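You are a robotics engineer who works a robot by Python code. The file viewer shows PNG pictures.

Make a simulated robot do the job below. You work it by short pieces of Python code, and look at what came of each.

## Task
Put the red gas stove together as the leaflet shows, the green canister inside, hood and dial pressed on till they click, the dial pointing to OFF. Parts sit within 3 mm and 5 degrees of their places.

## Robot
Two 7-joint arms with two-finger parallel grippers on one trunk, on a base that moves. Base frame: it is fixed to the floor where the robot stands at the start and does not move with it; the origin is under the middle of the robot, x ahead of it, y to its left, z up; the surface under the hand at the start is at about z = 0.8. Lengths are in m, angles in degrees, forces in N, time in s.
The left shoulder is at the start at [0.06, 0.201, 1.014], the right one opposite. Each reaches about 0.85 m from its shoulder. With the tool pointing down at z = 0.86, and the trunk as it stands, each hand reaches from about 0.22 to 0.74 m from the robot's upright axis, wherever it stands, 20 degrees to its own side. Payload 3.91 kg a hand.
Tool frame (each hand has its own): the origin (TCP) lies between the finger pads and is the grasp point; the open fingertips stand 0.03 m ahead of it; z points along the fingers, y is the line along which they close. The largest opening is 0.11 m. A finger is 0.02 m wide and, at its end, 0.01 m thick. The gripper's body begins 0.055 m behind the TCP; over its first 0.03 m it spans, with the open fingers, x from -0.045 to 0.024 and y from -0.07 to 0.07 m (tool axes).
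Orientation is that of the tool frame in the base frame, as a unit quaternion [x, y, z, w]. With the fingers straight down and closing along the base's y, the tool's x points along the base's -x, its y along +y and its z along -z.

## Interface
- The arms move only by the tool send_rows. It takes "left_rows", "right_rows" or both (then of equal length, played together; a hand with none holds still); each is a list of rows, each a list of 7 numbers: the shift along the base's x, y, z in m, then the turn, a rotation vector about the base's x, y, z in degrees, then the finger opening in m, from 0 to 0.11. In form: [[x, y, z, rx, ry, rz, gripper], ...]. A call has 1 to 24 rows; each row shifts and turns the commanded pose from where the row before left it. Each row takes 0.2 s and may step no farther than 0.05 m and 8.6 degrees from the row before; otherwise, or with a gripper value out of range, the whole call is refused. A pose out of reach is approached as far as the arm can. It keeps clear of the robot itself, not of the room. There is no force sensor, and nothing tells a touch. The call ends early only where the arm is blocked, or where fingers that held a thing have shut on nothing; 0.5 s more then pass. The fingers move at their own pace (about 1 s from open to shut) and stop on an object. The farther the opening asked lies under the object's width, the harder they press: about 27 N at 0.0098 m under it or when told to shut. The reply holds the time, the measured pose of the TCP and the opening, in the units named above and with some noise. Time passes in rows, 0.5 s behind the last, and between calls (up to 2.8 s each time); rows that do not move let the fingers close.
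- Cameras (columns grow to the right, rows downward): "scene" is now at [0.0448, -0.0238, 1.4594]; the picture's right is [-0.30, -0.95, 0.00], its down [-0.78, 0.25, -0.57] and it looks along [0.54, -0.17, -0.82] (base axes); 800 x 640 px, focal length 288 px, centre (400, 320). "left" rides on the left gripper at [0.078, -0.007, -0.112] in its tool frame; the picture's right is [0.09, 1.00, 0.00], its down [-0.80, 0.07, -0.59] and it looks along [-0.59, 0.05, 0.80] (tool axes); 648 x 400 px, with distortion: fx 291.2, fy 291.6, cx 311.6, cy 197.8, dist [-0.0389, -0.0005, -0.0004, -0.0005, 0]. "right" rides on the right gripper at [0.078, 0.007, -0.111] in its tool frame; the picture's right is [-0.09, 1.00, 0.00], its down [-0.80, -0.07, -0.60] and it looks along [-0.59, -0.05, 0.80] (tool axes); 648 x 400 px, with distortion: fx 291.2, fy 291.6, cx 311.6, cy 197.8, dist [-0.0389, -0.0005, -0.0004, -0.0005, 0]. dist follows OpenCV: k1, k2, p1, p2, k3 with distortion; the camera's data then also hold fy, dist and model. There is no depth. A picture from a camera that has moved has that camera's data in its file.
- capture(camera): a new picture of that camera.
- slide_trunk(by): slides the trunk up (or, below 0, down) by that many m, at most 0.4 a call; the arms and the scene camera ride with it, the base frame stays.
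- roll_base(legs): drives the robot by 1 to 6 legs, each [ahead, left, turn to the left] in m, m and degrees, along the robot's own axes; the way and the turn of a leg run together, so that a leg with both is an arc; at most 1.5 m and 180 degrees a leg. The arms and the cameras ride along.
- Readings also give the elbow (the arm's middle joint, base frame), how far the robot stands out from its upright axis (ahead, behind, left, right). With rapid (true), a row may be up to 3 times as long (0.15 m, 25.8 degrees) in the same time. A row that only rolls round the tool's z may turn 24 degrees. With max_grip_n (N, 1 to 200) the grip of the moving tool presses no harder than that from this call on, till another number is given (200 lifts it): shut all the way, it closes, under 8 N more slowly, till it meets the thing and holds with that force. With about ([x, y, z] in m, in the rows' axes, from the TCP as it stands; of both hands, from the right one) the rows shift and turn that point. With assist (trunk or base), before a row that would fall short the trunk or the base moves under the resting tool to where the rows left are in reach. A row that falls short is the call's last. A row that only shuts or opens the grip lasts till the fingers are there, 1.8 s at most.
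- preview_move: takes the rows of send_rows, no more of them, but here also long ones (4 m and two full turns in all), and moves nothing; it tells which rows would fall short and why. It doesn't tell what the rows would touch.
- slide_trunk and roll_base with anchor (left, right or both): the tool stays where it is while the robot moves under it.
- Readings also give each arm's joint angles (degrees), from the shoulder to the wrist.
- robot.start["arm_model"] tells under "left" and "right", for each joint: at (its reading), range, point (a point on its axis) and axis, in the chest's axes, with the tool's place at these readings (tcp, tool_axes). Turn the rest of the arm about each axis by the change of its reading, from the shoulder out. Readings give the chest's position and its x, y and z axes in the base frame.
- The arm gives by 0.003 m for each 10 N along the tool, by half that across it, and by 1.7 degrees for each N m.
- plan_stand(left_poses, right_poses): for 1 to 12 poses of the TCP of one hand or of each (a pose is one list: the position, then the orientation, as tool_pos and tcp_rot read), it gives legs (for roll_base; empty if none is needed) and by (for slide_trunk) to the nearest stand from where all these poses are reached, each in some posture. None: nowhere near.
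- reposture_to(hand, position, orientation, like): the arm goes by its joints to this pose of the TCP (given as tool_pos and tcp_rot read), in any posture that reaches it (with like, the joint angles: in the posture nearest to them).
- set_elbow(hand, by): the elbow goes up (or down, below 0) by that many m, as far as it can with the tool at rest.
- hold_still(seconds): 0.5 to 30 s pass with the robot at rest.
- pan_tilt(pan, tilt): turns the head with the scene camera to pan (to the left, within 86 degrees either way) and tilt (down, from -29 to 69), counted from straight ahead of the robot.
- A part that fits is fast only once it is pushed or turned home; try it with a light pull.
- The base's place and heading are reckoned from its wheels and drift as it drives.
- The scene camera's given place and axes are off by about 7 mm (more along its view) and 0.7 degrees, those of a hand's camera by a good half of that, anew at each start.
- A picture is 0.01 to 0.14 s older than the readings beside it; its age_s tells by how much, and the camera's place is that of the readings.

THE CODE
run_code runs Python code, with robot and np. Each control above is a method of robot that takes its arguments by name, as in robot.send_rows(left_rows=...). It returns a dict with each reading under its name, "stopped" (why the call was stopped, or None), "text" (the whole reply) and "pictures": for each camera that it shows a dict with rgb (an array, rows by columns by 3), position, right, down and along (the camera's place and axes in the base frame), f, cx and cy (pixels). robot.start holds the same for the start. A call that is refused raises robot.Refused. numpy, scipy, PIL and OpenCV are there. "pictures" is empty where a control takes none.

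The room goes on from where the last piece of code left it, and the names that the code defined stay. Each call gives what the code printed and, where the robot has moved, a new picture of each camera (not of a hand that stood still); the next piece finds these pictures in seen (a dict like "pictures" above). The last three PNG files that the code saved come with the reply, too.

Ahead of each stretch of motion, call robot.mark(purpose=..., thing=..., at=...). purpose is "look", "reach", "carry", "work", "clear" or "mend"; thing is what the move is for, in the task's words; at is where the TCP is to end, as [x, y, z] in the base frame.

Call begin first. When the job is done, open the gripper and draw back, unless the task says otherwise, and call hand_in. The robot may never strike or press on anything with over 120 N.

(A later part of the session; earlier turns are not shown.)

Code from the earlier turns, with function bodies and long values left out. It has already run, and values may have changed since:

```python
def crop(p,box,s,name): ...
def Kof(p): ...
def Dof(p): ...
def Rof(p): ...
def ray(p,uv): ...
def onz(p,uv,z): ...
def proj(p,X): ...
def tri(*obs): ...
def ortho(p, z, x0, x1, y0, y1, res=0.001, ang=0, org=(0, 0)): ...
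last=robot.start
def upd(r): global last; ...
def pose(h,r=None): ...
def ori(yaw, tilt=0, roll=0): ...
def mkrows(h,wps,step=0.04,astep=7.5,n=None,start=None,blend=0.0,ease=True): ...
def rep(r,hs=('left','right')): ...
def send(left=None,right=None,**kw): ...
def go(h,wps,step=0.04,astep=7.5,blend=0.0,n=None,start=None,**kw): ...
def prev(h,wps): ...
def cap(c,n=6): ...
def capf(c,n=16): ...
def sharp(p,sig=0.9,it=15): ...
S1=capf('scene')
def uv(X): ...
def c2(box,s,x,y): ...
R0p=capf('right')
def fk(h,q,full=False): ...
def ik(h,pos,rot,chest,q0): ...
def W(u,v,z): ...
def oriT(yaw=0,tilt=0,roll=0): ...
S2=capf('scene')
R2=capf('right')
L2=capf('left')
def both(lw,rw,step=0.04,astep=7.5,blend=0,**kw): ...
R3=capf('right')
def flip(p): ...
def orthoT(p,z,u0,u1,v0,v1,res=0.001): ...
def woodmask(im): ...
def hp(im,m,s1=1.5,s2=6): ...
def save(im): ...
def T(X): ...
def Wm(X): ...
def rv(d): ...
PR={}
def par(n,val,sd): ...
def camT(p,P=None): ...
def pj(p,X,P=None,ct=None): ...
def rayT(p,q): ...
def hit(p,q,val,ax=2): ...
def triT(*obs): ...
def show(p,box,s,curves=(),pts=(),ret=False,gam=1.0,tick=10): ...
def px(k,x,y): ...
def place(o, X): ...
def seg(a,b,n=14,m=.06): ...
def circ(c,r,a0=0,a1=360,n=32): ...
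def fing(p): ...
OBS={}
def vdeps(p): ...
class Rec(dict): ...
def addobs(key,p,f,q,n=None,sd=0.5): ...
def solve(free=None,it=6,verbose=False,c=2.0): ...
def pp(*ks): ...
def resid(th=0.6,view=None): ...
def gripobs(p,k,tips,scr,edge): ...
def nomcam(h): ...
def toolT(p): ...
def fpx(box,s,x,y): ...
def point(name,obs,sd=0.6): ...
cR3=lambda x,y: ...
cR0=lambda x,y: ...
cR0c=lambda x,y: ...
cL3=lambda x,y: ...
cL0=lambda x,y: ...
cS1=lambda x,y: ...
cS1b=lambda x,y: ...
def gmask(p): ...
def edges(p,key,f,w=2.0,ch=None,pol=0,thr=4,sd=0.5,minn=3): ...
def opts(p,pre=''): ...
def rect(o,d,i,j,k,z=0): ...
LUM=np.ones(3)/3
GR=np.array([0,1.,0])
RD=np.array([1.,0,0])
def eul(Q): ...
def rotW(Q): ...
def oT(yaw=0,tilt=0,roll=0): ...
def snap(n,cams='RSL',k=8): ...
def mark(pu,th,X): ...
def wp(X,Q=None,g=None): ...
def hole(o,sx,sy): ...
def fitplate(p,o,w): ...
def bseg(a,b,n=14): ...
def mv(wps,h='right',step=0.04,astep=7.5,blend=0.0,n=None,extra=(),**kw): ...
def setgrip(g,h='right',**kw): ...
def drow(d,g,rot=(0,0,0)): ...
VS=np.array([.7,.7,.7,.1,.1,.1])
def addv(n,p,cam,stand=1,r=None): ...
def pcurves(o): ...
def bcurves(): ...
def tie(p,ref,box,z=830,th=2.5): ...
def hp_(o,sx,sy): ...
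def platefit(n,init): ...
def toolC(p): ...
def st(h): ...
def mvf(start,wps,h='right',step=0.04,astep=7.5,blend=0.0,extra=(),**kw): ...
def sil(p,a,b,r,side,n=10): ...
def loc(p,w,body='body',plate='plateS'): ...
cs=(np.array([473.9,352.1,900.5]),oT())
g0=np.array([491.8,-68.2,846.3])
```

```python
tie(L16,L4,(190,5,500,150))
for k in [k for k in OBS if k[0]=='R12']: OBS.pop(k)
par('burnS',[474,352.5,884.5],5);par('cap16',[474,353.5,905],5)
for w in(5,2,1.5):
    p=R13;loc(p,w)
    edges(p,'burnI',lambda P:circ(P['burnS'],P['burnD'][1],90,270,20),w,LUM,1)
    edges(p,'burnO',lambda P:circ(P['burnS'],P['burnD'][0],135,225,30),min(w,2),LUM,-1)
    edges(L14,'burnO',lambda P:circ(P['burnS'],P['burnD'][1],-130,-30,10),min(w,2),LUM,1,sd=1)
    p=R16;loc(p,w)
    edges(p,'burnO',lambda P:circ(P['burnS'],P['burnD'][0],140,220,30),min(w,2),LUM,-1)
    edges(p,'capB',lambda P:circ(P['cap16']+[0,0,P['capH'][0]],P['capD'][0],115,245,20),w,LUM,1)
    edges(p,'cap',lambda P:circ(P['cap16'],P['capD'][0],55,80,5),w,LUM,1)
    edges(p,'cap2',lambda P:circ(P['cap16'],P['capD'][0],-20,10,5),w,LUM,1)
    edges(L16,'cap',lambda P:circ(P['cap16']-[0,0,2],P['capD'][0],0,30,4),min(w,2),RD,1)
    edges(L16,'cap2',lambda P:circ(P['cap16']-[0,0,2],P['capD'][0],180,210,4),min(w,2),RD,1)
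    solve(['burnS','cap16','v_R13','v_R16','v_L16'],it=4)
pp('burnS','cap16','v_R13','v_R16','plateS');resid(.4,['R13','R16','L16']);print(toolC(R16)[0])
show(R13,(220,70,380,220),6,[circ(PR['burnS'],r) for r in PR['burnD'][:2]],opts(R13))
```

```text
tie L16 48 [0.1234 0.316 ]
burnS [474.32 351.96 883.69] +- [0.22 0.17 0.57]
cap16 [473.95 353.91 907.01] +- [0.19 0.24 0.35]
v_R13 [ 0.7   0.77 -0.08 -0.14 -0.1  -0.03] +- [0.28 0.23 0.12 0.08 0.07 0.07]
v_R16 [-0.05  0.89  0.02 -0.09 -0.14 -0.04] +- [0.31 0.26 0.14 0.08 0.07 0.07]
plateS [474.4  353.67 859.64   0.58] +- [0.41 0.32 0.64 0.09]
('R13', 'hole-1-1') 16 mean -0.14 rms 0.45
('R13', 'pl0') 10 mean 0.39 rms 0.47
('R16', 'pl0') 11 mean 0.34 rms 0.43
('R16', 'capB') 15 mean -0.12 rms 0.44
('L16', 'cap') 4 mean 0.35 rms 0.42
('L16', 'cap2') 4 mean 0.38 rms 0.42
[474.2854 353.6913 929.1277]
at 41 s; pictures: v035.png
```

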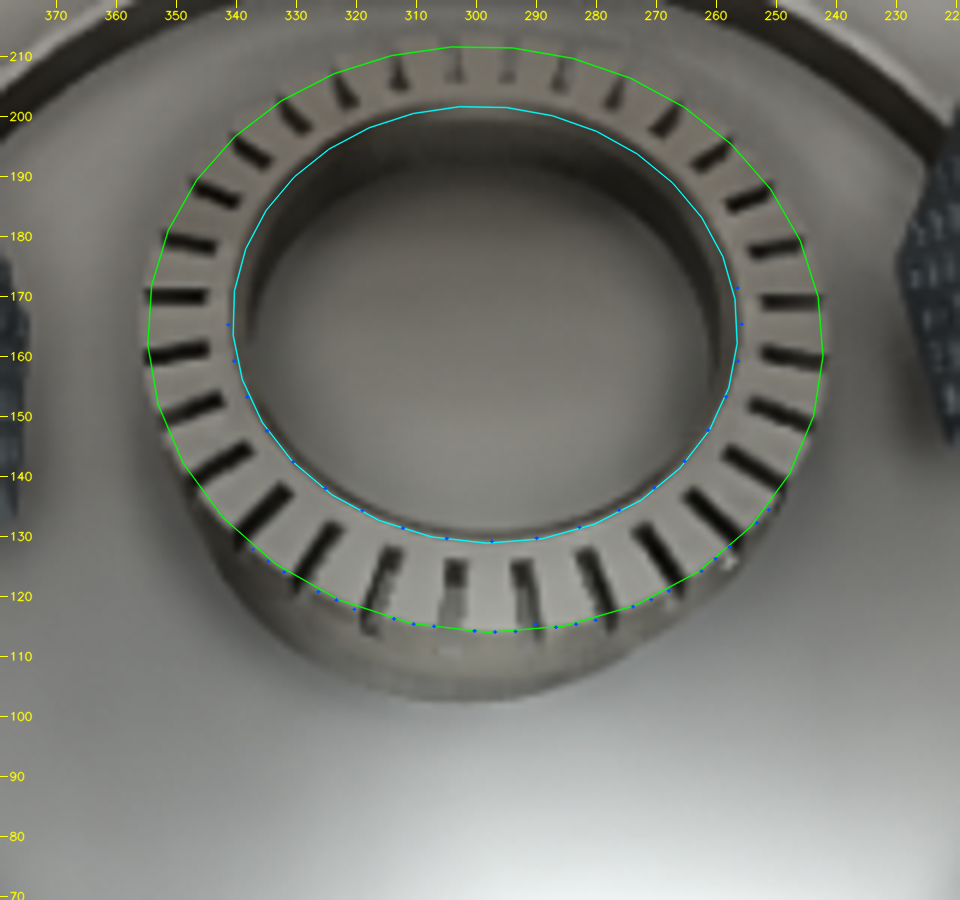

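```python
r=send(right=[drow([0.3,-1.9,-4],0),drow([0,0,-4],0),drow([0,0,-4],0),drow([0,0,-3.6],0)])
snap(17)
show(sharp(L17,.9,10),(240,135,340,205),11)
# wind ring from the earlier pictures
par('ring',[645,-298,800.5],20);par('ringD',[70,26,2],[5,10,.5])
for w in(8,4,2,1.5):
    for p in(R3,R2,S2,S1):
        c=camT(p)[0]-PR['ring'];a=np.degrees(np.arctan2(c[1],c[0]));ww=w if p is R3 else min(w,3)
        edges(p,'ringB',lambda P,a=a:circ(P['ring'],P['ringD'][0],a-65,a+65,16),ww,RD,1,thr=12)
        edges(p,'ringT',lambda P,a=a:circ(P['ring']+[0,0,P['ringD'][1]],P['ringD'][0],a+100,a+260,16),ww,RD,1,thr=12)
        edges(p,'ringTi',lambda P,a=a:circ(P['ring']+[0,0,P['ringD'][1]],P['ringD'][0]-P['ringD'][2],a-60,a+60,16),ww,RD,-1,thr=12)
        edges(p,'ringBi',lambda P,a=a:circ(P['ring'],P['ringD'][0]-P['ringD'][2],a+120,a+240,16),ww,RD,-1,thr=12)
    solve(['ring','ringD'],it=4)
pp('ring','ringD')
show(R3,(10,25,180,175),6,[circ(PR['ring']+[0,0,z],PR['ringD'][0],n=60) for z in(0,PR['ringD'][1])],opts(R3,'ring'))
show(R16,(185,0,420,220),5,[place(PR['plateS'],circ([0,0,z],r_,n=80)) for r_,z in((66,0),(66,5),(63,5))])
```

```text
t 42.1 stopped None base [0.0445, 0.1609, -0.0] chest [0.0483, 0.1614, 1.0135]
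  right [0.5541 0.2054 0.9154] yaw,tilt,roll [-16.1  -0.    0. ] gap 0.0556 J [-23.0, 53.9, 14.5, 73.7, -30.9, 68.1, 64.3]
R17 tool [474.08 352.15 917.3 ] [-0.02  0.06 -0.15] gap 0.0556
L17 tool [409.7  680.49 989.97] [-74.95  42.23   0.06] gap 0.1101
ring [ 661.4  -296.4   799.38] +- [0.26 0.37 0.54]
ringD [66.46 23.25  1.81] +- [0.21 0.54 0.36]
at 42 s; pictures: scene, right, v036.png, v037.png, v038.png
```

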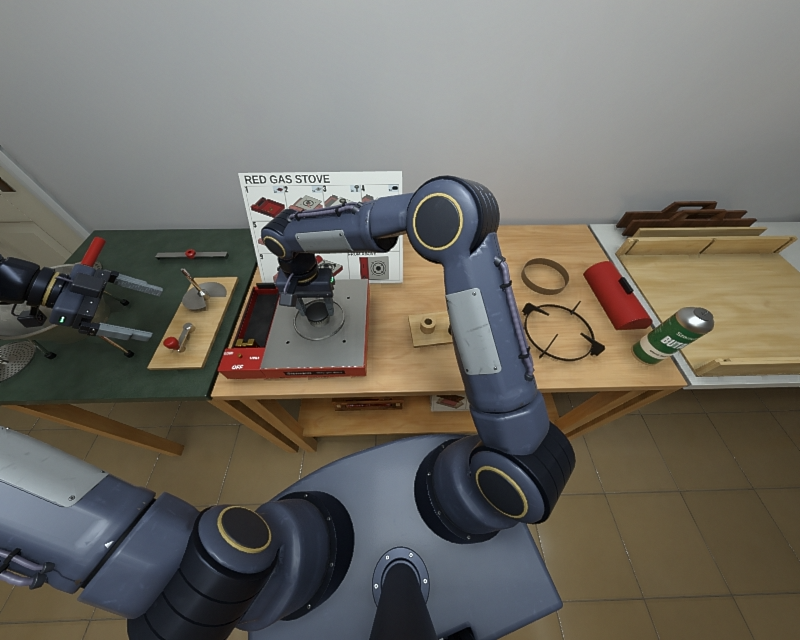

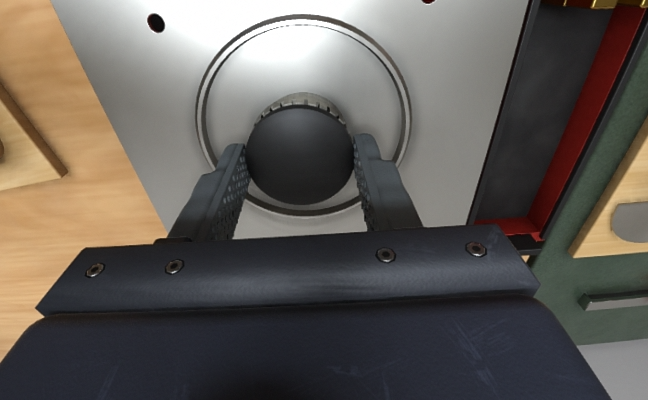

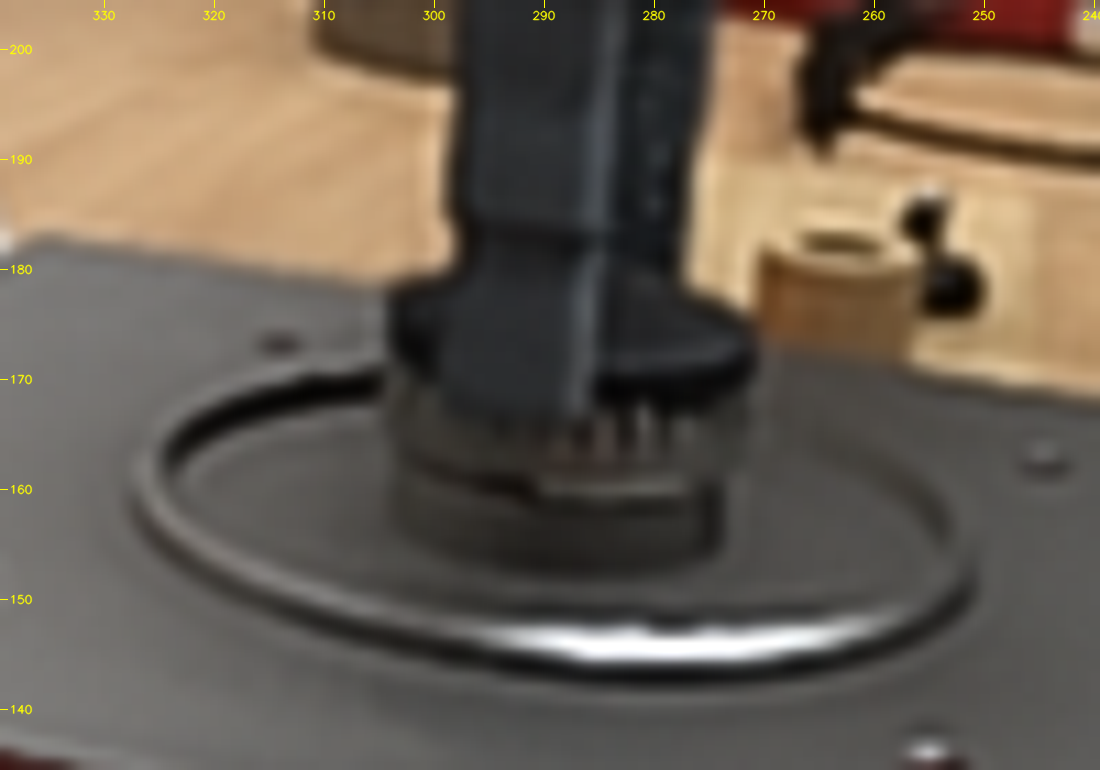

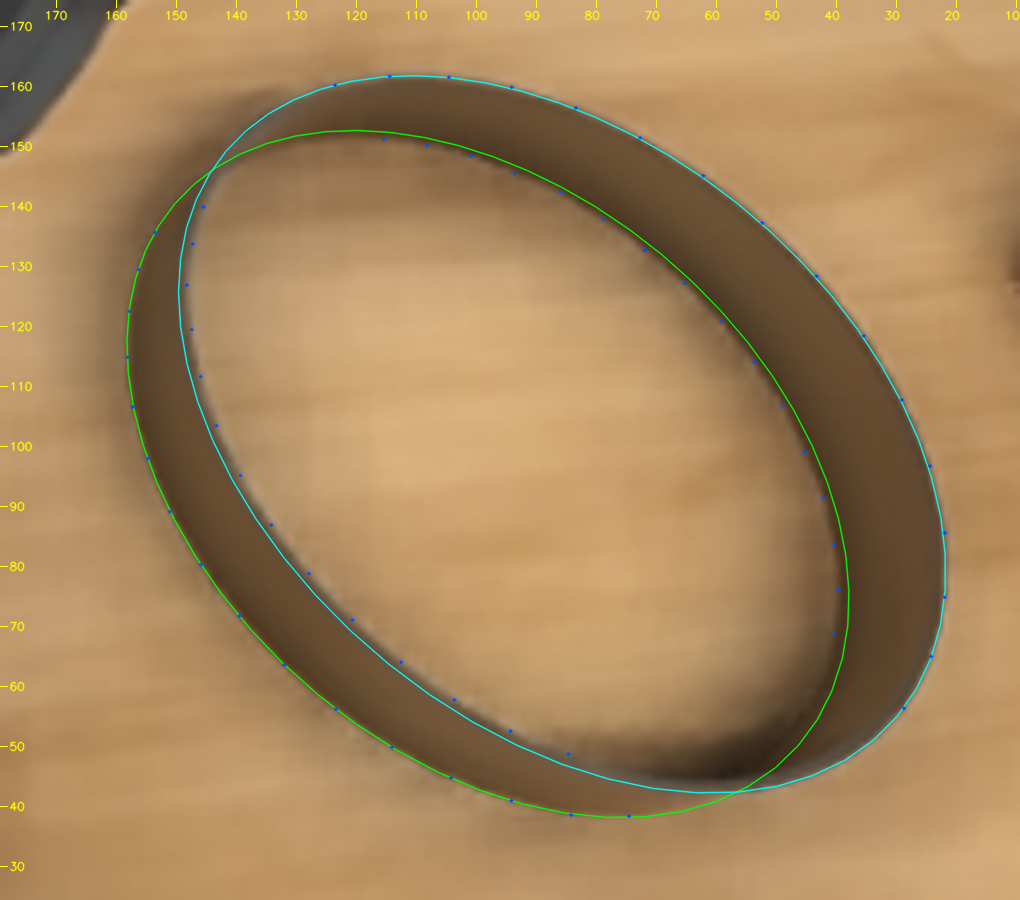

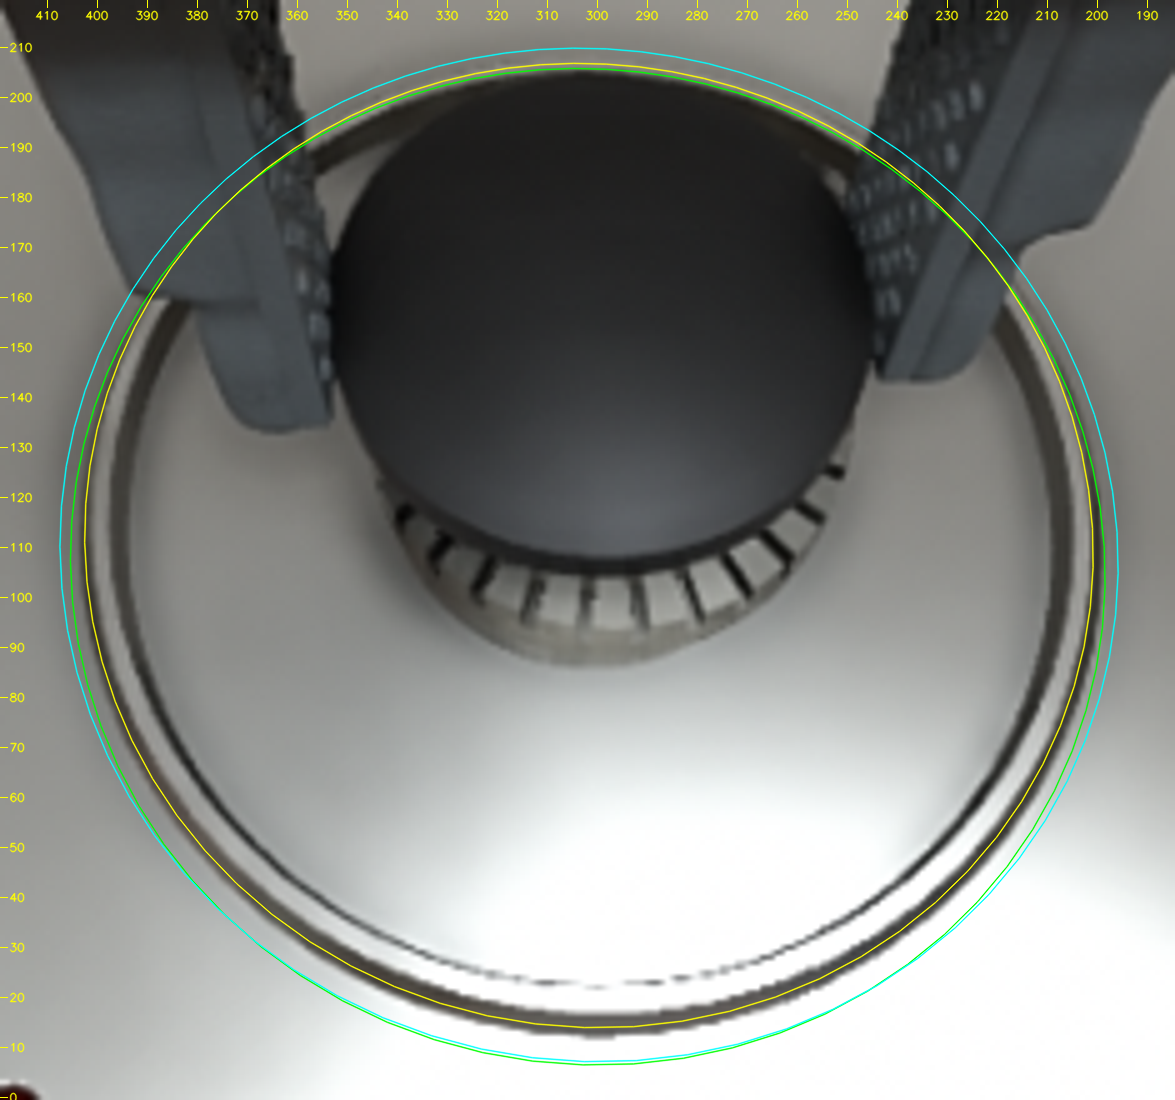

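```python
mark('clear','burner cap',[474,352,950])
r=send(right=[drow([0,0,2],0),drow([0,0,0],0.072)])
snap(18,'R')
mark('reach','wind ring',[661.4,-231,837.5])
cs=(np.array([474.2,351.8,915.3]),oT())
r=mvf(cs,[wp([474,352,955]),wp([640,-190,915],None,0.03),wp([661,-231,890]),wp([661,-231,868])],blend=.5)
snap(19)
show(sharp(L19,.9,10),(240,135,340,205),11)
def fitring(p,o,w,parts='abcd',ch=RD,sg=1):
    c=camT(p)[0]-PR[o][:3];a=np.degrees(np.arctan2(c[1],c[0]))
    pl=lambda P,X:(place(P[o],X) if len(P[o])>3 else X+P[o])
    if 'a' in parts:edges(p,'ringB',lambda P:pl(P,circ([0,0,0],P['ringD'][0],a-40,a+40,16)),w,ch,sg,thr=8)
    if 'b' in parts:edges(p,'ringT',lambda P:pl(P,circ([0,0,P['ringD'][1]],P['ringD'][0],a+80,a+280,30)),w,ch,sg,thr=8)
    if 'c' in parts:edges(p,'ringTi',lambda P:pl(P,circ([0,0,P['ringD'][1]],P['ringD'][0]-P['ringD'][2],a-35,a+35,16)),w,ch,-sg,thr=8)
    if 'd' in parts:edges(p,'ringBi',lambda P:pl(P,circ([0,0,0],P['ringD'][0]-P['ringD'][2],a+90,a+270,30)),w,ch,-sg,thr=8)
par('ring19',PR['ring'],10)
for w in(6,3,1.5): fitring(R19,'ring19',w,'abd');solve(['ring19'],it=4)
pp('ring19');resid(.3,['R19'])
show(R19,(90,0,350,240),4.5,[circ(PR['ring19']+[0,0,z],PR['ringD'][0],n=60) for z in(0,PR['ringD'][1])],opts(R19,'ring'))
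```

```text
t 43.0 stopped None base [0.0445, 0.1609, -0.0] chest [0.0513, 0.1611, 1.0131]
  right [0.5534 0.2062 0.9122] yaw,tilt,roll [-16.1   -0.08  -0.24] gap 0.0718 J [-22.9, 54.0, 14.4, 74.1, -31.0, 67.8, 64.4]
R18 tool [473.02 351.62 911.  ] [ 0.02 -0.02 -0.22] gap 0.0718
t 47.8 stopped None base [0.0445, 0.1609, -0.0] chest [0.0492, 0.16, 1.014]
  right [ 0.5699 -0.405   0.8649] yaw,tilt,roll [-16.1   -0.11  -0.02] gap 0.0301 J [38.3, 48.7, 8.4, 49.9, -24.1, 71.6, -11.8]
R19 tool [ 660.81 -229.05  865.77] [0.05 0.13 0.08] gap 0.0301
L19 tool [411.01 679.02 989.19] [-74.87  42.2   -0.01] gap 0.1101
ring19 [ 661.61 -295.06  799.67] +- [0.1  0.19 0.24]
at 48 s; pictures: scene, right, v039.png, v040.png
```

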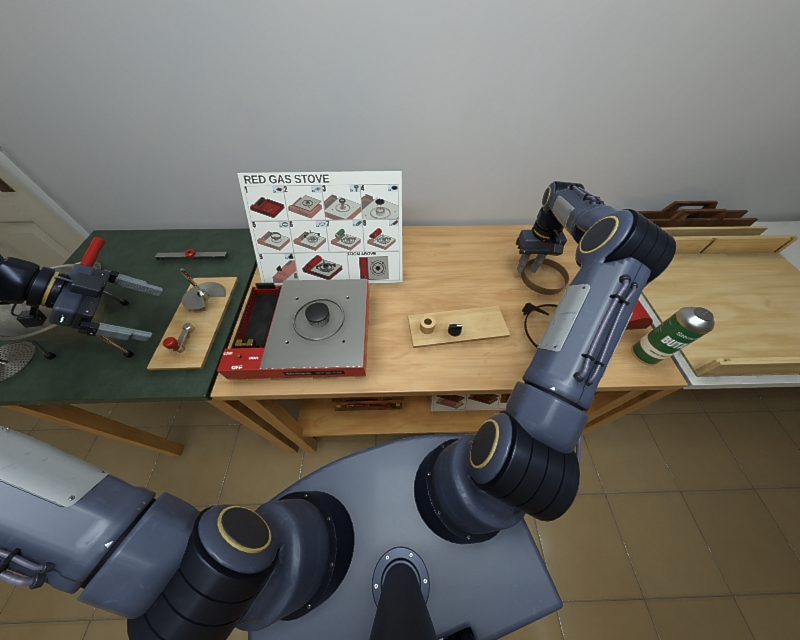

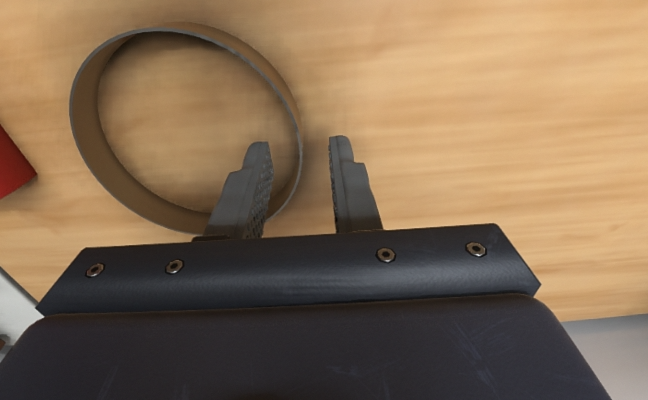

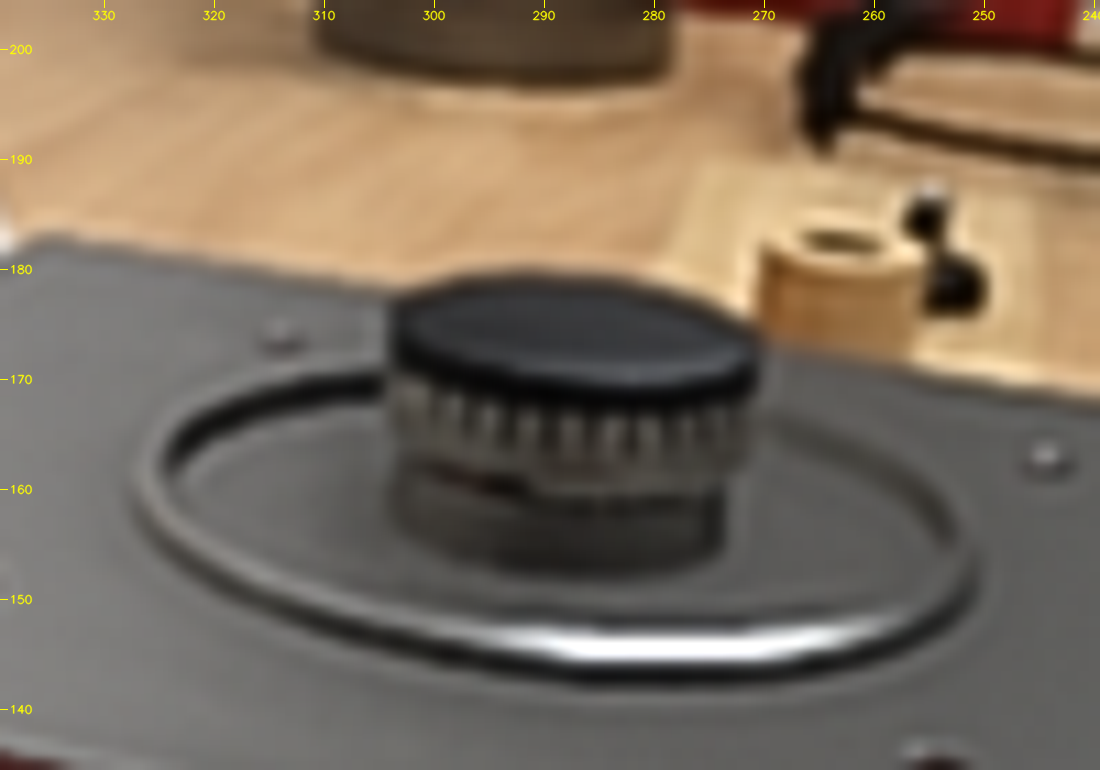

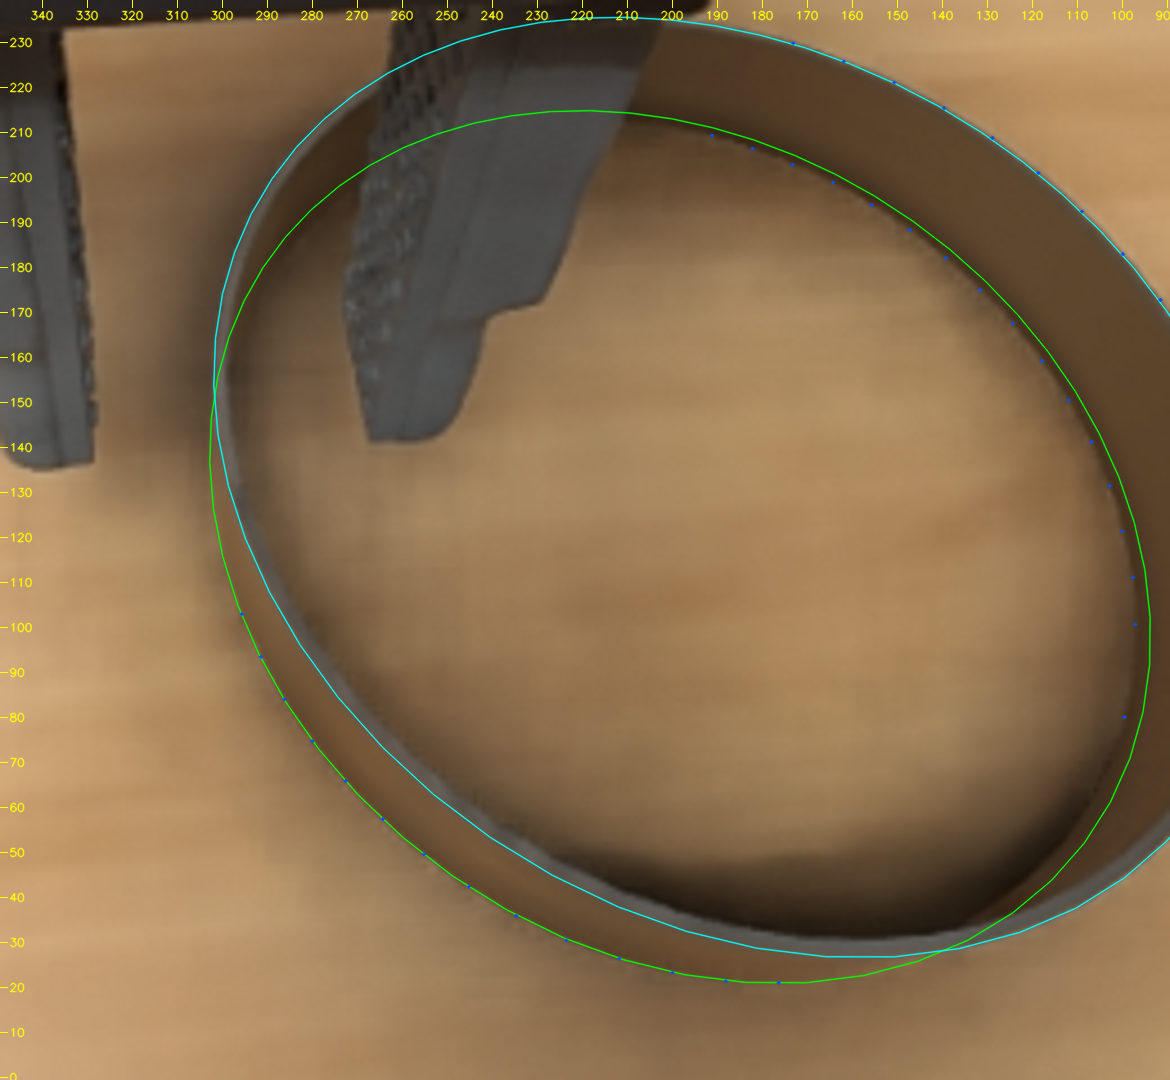

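```python
tie(L19,L4,(190,5,500,150));tie(S19,S4,(140,170,700,400))
par('capS',[474,352,890,0,0,0],[5,5,5,.01,3,3])
for w in(5,2,1.5):
    p=R18;loc(p,w)
    edges(p,'capB',lambda P:place(P['capS'],circ([0,0,P['capH'][0]],P['capD'][0],115,245,20)),w,LUM,1)
    edges(p,'cap',lambda P:place(P['capS'],circ([0,0,0],P['capD'][0],-90,90,20)),w,LUM,1)
    edges(L19,'cap',lambda P:place(P['capS'],circ([0,0,0],P['capD'][0],-170,20,20)),min(w,2),RD,1)
    edges(L19,'capB',lambda P:place(P['capS'],circ([0,0,P['capH'][0]],P['capD'][0],40,170,14)),min(w,2),RD,1)
    edges(S19,'cap',lambda P:place(P['capS'],circ([0,0,0],P['capD'][0],-60,110,20)),min(w,2),RD,1)
    solve(['capS','v_R18','v_L19','v_S19'],it=4)
pp('capS','burnS','v_R18');resid(.4,['R18','L19','S19'])
cc=[place(PR['capS'],circ([0,0,z],PR['capD'][0])) for z in(0,PR['capH'][0])]+[circ(PR['burnS'],28.5)]
show(R18,(220,70,380,230),6,cc,gam=.7)
show(sharp(L19,.9,10),(260,145,315,190),18,cc)
```

```text
tie L19 48 [ 0.3398 -0.3708]
tie S19 144 [-0.1639 -0.1319]
capS [474.25 352.21 891.58  -0.     0.2    0.01] +- [0.19 0.2  0.25 0.01 0.52 0.49]
burnS [474.32 351.96 883.69] +- [0.22 0.17 0.57]
v_R18 [ 0.45  1.89 -1.17 -0.12 -0.1  -0.04] +- [0.31 0.26 0.13 0.08 0.07 0.08]
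('R18', 'hole-1-1') 16 mean -0.13 rms 0.43
('R18', 'pl0') 10 mean 0.39 rms 0.43
at 48 s; pictures: v041.png, v042.png
```

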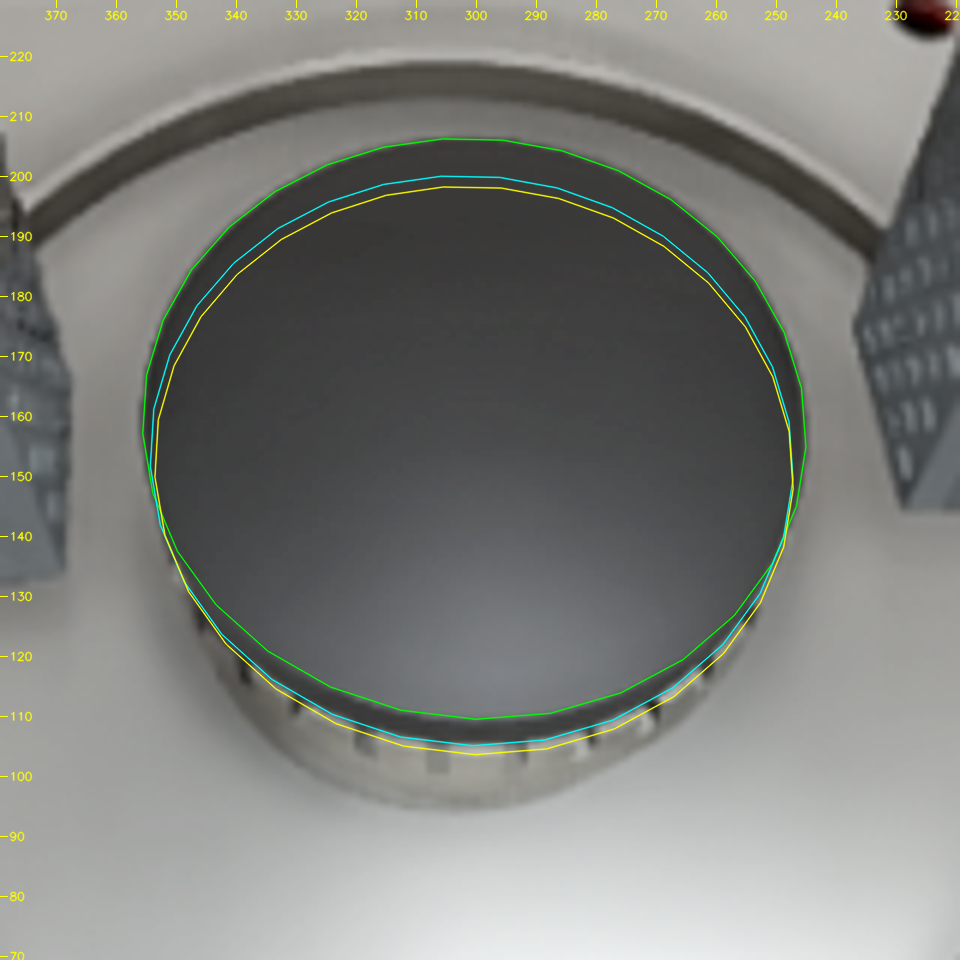

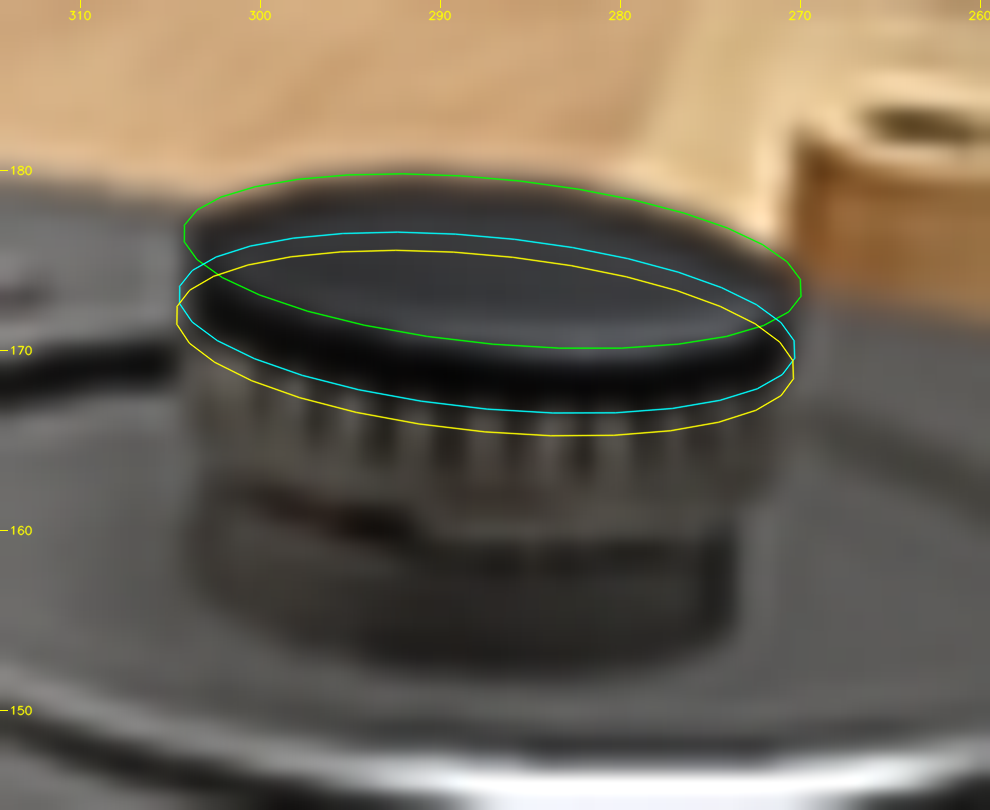

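```python
r=send(right=[drow([0.8,-0.8,-8],0.03),drow([0,0,-13],0.025),drow([0,0,-7.8],0.02),drow([0,0,0],0)])
snap(20,'R')
print(last['right_finger_gap'])
g0=np.array([661.8,-230.5,837])
mark('carry','wind ring',[474.4,418.9,897])
r=mvf((g0,oT()),[wp(g0+[-5,0,50]),wp([560,-60,940]),wp([480,250,952]),wp([474.4,418,952]),wp([474.4,418,916])],step=0.04,blend=.5)
snap(21)
show(sharp(L21,.9,10),(225,125,350,215),10)
show(R21,(60,0,360,240),4.5)
```

```text
t 49.5 stopped None base [0.0445, 0.1609, -0.0] chest [0.0492, 0.16, 1.014]
  right [ 0.5713 -0.4048  0.8361] yaw,tilt,roll [-15.98  -0.11  -0.02] gap 0.0037 J [38.9, 51.3, 7.9, 50.0, -24.2, 68.8, -11.7]
R20 tool [ 660.55 -231.02  835.16] [ 0.05 -0.17  0.04] gap 0.0037
0.0037
t 54.9 stopped None base [0.0445, 0.1609, -0.0] chest [0.0499, 0.1617, 1.0152]
  right [0.5708 0.2682 0.9152] yaw,tilt,roll [-15.98  -0.     0.  ] gap 0.0037 J [-28.0, 63.1, 15.5, 59.2, -30.9, 74.0, 65.4]
R21 tool [473.11 416.34 915.36] [ 0.07 -0.09  0.12] gap 0.0037
L21 tool [411.12 681.29 988.77] [-74.86  42.28  -0.11] gap 0.1101
at 55 s; pictures: scene, right, v043.png, v044.png
```

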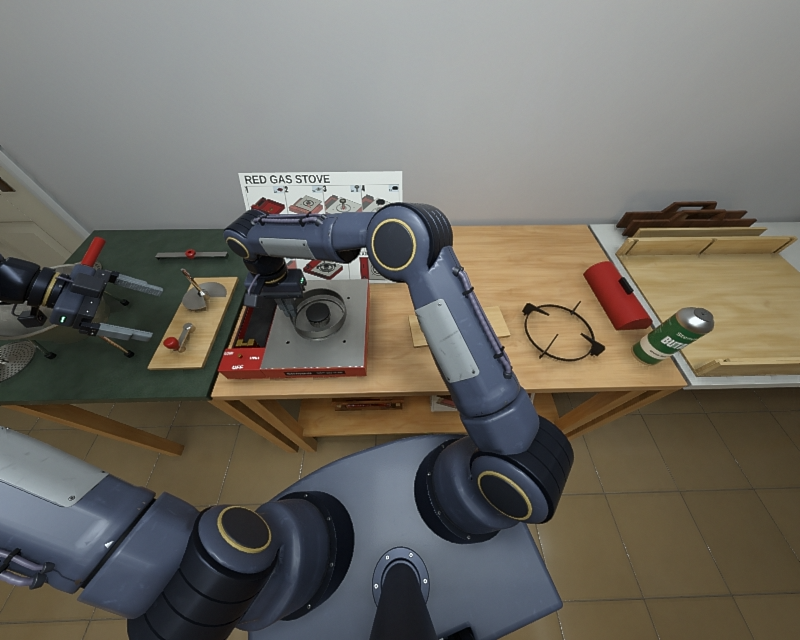

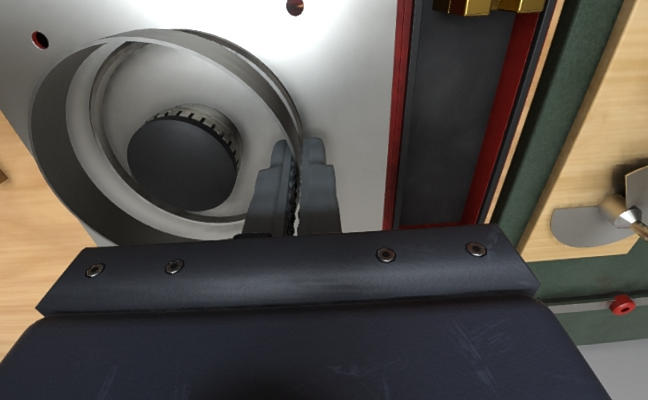

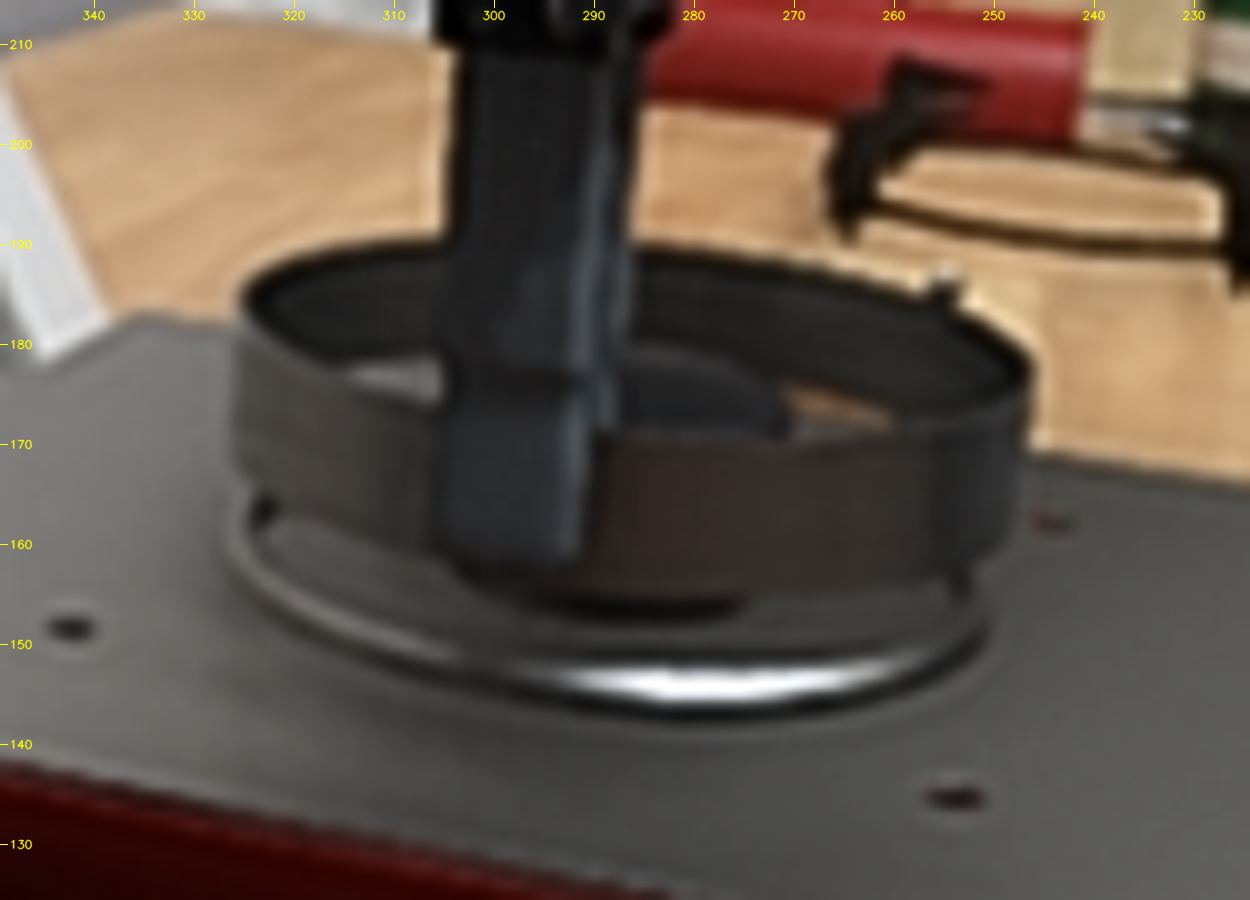

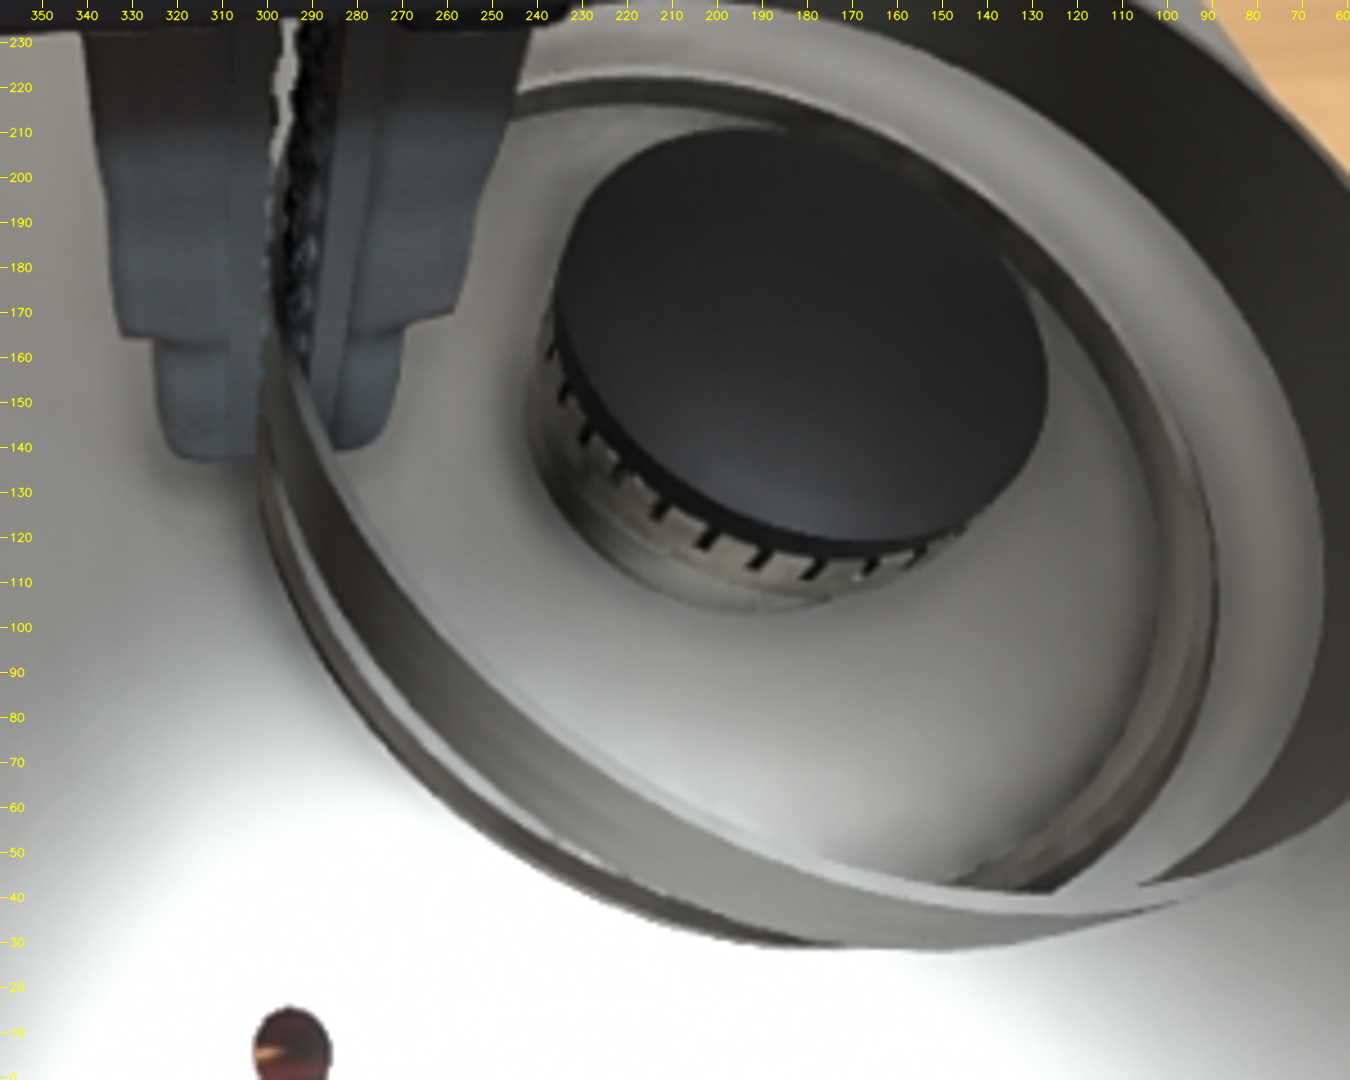

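```python
tie(L21,L4,(190,5,500,150))
par('ring21',[473.5,351,878,0,0,0],[5,5,5,.01,3,3]);o='ring21'
L21['occ']=[[(283,150),(308,150),(308,230),(283,230)]]
for w in(6,3,1.5):
    p=R21;loc(p,w)
    edges(p,'capB',lambda P:place(P['capS'],circ([0,0,P['capH'][0]],P['capD'][0],90,200,20)),w,LUM,1)
    edges(p,'cap',lambda P:place(P['capS'],circ([0,0,0],P['capD'][0],-110,50,20)),w,LUM,1,thr=15)
    fitring(p,o,w,'d',LUM)
    edges(p,'ringB',lambda P:place(P['ring21'],circ([0,0,0],P['ringD'][0],110,160,12)),w,LUM,1)
    edges(p,'ringTi',lambda P:place(P['ring21'],circ([0,0,P['ringD'][1]],P['ringD'][0]-P['ringD'][2],215,300,16)),w,LUM,1)
    edges(L21,'ringT',lambda P:place(P['ring21'],circ([0,0,P['ringD'][1]],P['ringD'][0],-165,15,40)),min(w,2),RD,1,thr=15)
    solve([o,'v_R21','v_L21'],it=4)
for k in [k for k in OBS if k[0]=='R19']: OBS.pop(k)
par('v_R19',[0]*6,VS)
for w in(4,2): fitring(R19,'ring',w,'abd');solve(['v_R19'],it=4)
solve(it=4)
pp(o,'ringD','plateS','body','capS','v_R21','m_right','m_left');resid(.35,['R21','L21']);print(toolC(R21)[0])
```

```text
tie L21 44 [0.1722 0.4877]
ring21 [474.15 349.93 877.79   0.    -0.07  -0.1 ] +- [0.41 0.44 0.89 0.01 0.38 0.3 ]
ringD [66.17 24.04  1.31] +- [0.19 0.23 0.2 ]
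plateS [474.09 353.57 859.47   0.62] +- [0.36 0.28 0.59 0.07]
body [473.31 352.52 856.52   0.51] +- [0.37 0.27 0.65 0.07]
capS [473.81 352.35 891.28  -0.     0.04  -0.09] +- [0.38 0.31 0.63 0.01 0.49 0.46]
v_R21 [-0.27  0.17  0.32 -0.04  0.05 -0.02] +- [0.34 0.34 0.31 0.08 0.07 0.07]
m_right [ 6.17  0.73  3.38 -0.48  0.09 -0.24] +- [0.2  0.34 0.6  0.05 0.05 0.05]
m_left [ 0.51  1.9  -0.66  0.18 -0.01 -0.57] +- [0.16 0.34 0.63 0.06 0.06 0.06]
('R21', 'pl0') 3 mean 0.00 rms 0.91
('R21', 'ringB') 11 mean 0.05 rms 0.38
[473.4947 416.149  915.2594]
at 55 s; pictures: none, as the robot has not moved
```

```python
r=send(right=[drow([0,3.4,-5],0),drow([0,0,-5],0),drow([0,0,-4.5],0),drow([0,0,-4],0)])
snap(22)
tie(L22,L4,(190,5,500,150));L22['occ']=L21['occ']
par('ring22',[474.1,353.4,859.6,0,0,0],[5,5,5,.01,3,3]);o='ring22'
for w in(5,3,1.5):
    p=R22;loc(p,w)
    edges(p,'capB',lambda P:place(P['capS'],circ([0,0,P['capH'][0]],P['capD'][0],90,200,20)),w,LUM,1)
    edges(p,'cap',lambda P:place(P['capS'],circ([0,0,0],P['capD'][0],-110,50,20)),w,LUM,1,thr=15)
    edges(p,'ringT',lambda P:place(P['ring22'],circ([0,0,P['ringD'][1]],P['ringD'][0],120,190,12)),w,LUM,-1)
    edges(p,'ringB',lambda P:place(P['ring22'],circ([0,0,0],P['ringD'][0],110,180,12)),w,LUM,1)
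    edges(p,'ringTi',lambda P:place(P['ring22'],circ([0,0,P['ringD'][1]],P['ringD'][0]-P['ringD'][2],215,300,16)),w,LUM,1)
    edges(L22,'ringT',lambda P:place(P['ring22'],circ([0,0,P['ringD'][1]],P['ringD'][0],-165,15,40)),min(w,2),RD,1,thr=15)
    solve([o,'v_R22','v_L22'],it=4)
pp(o,'v_R22');resid(.35,['R22','L22'])
show(sharp(L22,.9,10),(200,125,350,220),9)
show(R14,(0,0,170,240),5,gam=.6)
show(R2,(15,0,175,110),8,gam=.6)
```

```text
t 56.2 stopped None base [0.0445, 0.1609, -0.0] chest [0.0481, 0.1615, 1.014]
  right [0.5721 0.271  0.8972] yaw,tilt,roll [-15.98  -0.11  -0.02] gap 0.0037 J [-27.2, 64.9, 16.3, 59.3, -32.5, 72.5, 66.2]
R22 tool [474.14 419.1  895.91] [ 0.06 -0.14  0.04] gap 0.0037
L22 tool [411.11 681.29 988.86] [-74.87  42.27  -0.1 ] gap 0.1101
tie L22 40 [0.124 0.375]
ring22 [474.69 352.13 859.32  -0.    -0.44  -0.04] +- [0.11 0.3  0.43 0.01 0.29 0.22]
v_R22 [-0.37  0.61 -1.   -0.09  0.03 -0.01] +- [0.18 0.21 0.15 0.07 0.05 0.05]
('R22', 'hole-1-1') 10 mean 0.28 rms 0.39
('R22', 'capB') 20 mean -0.34 rms 0.44
('R22', 'cap') 7 mean -0.41 rms 0.84
('L22', 'ringT') 31 mean 0.11 rms 0.39
at 56 s; pictures: scene, right, v045.png, v046.png, v047.png
```

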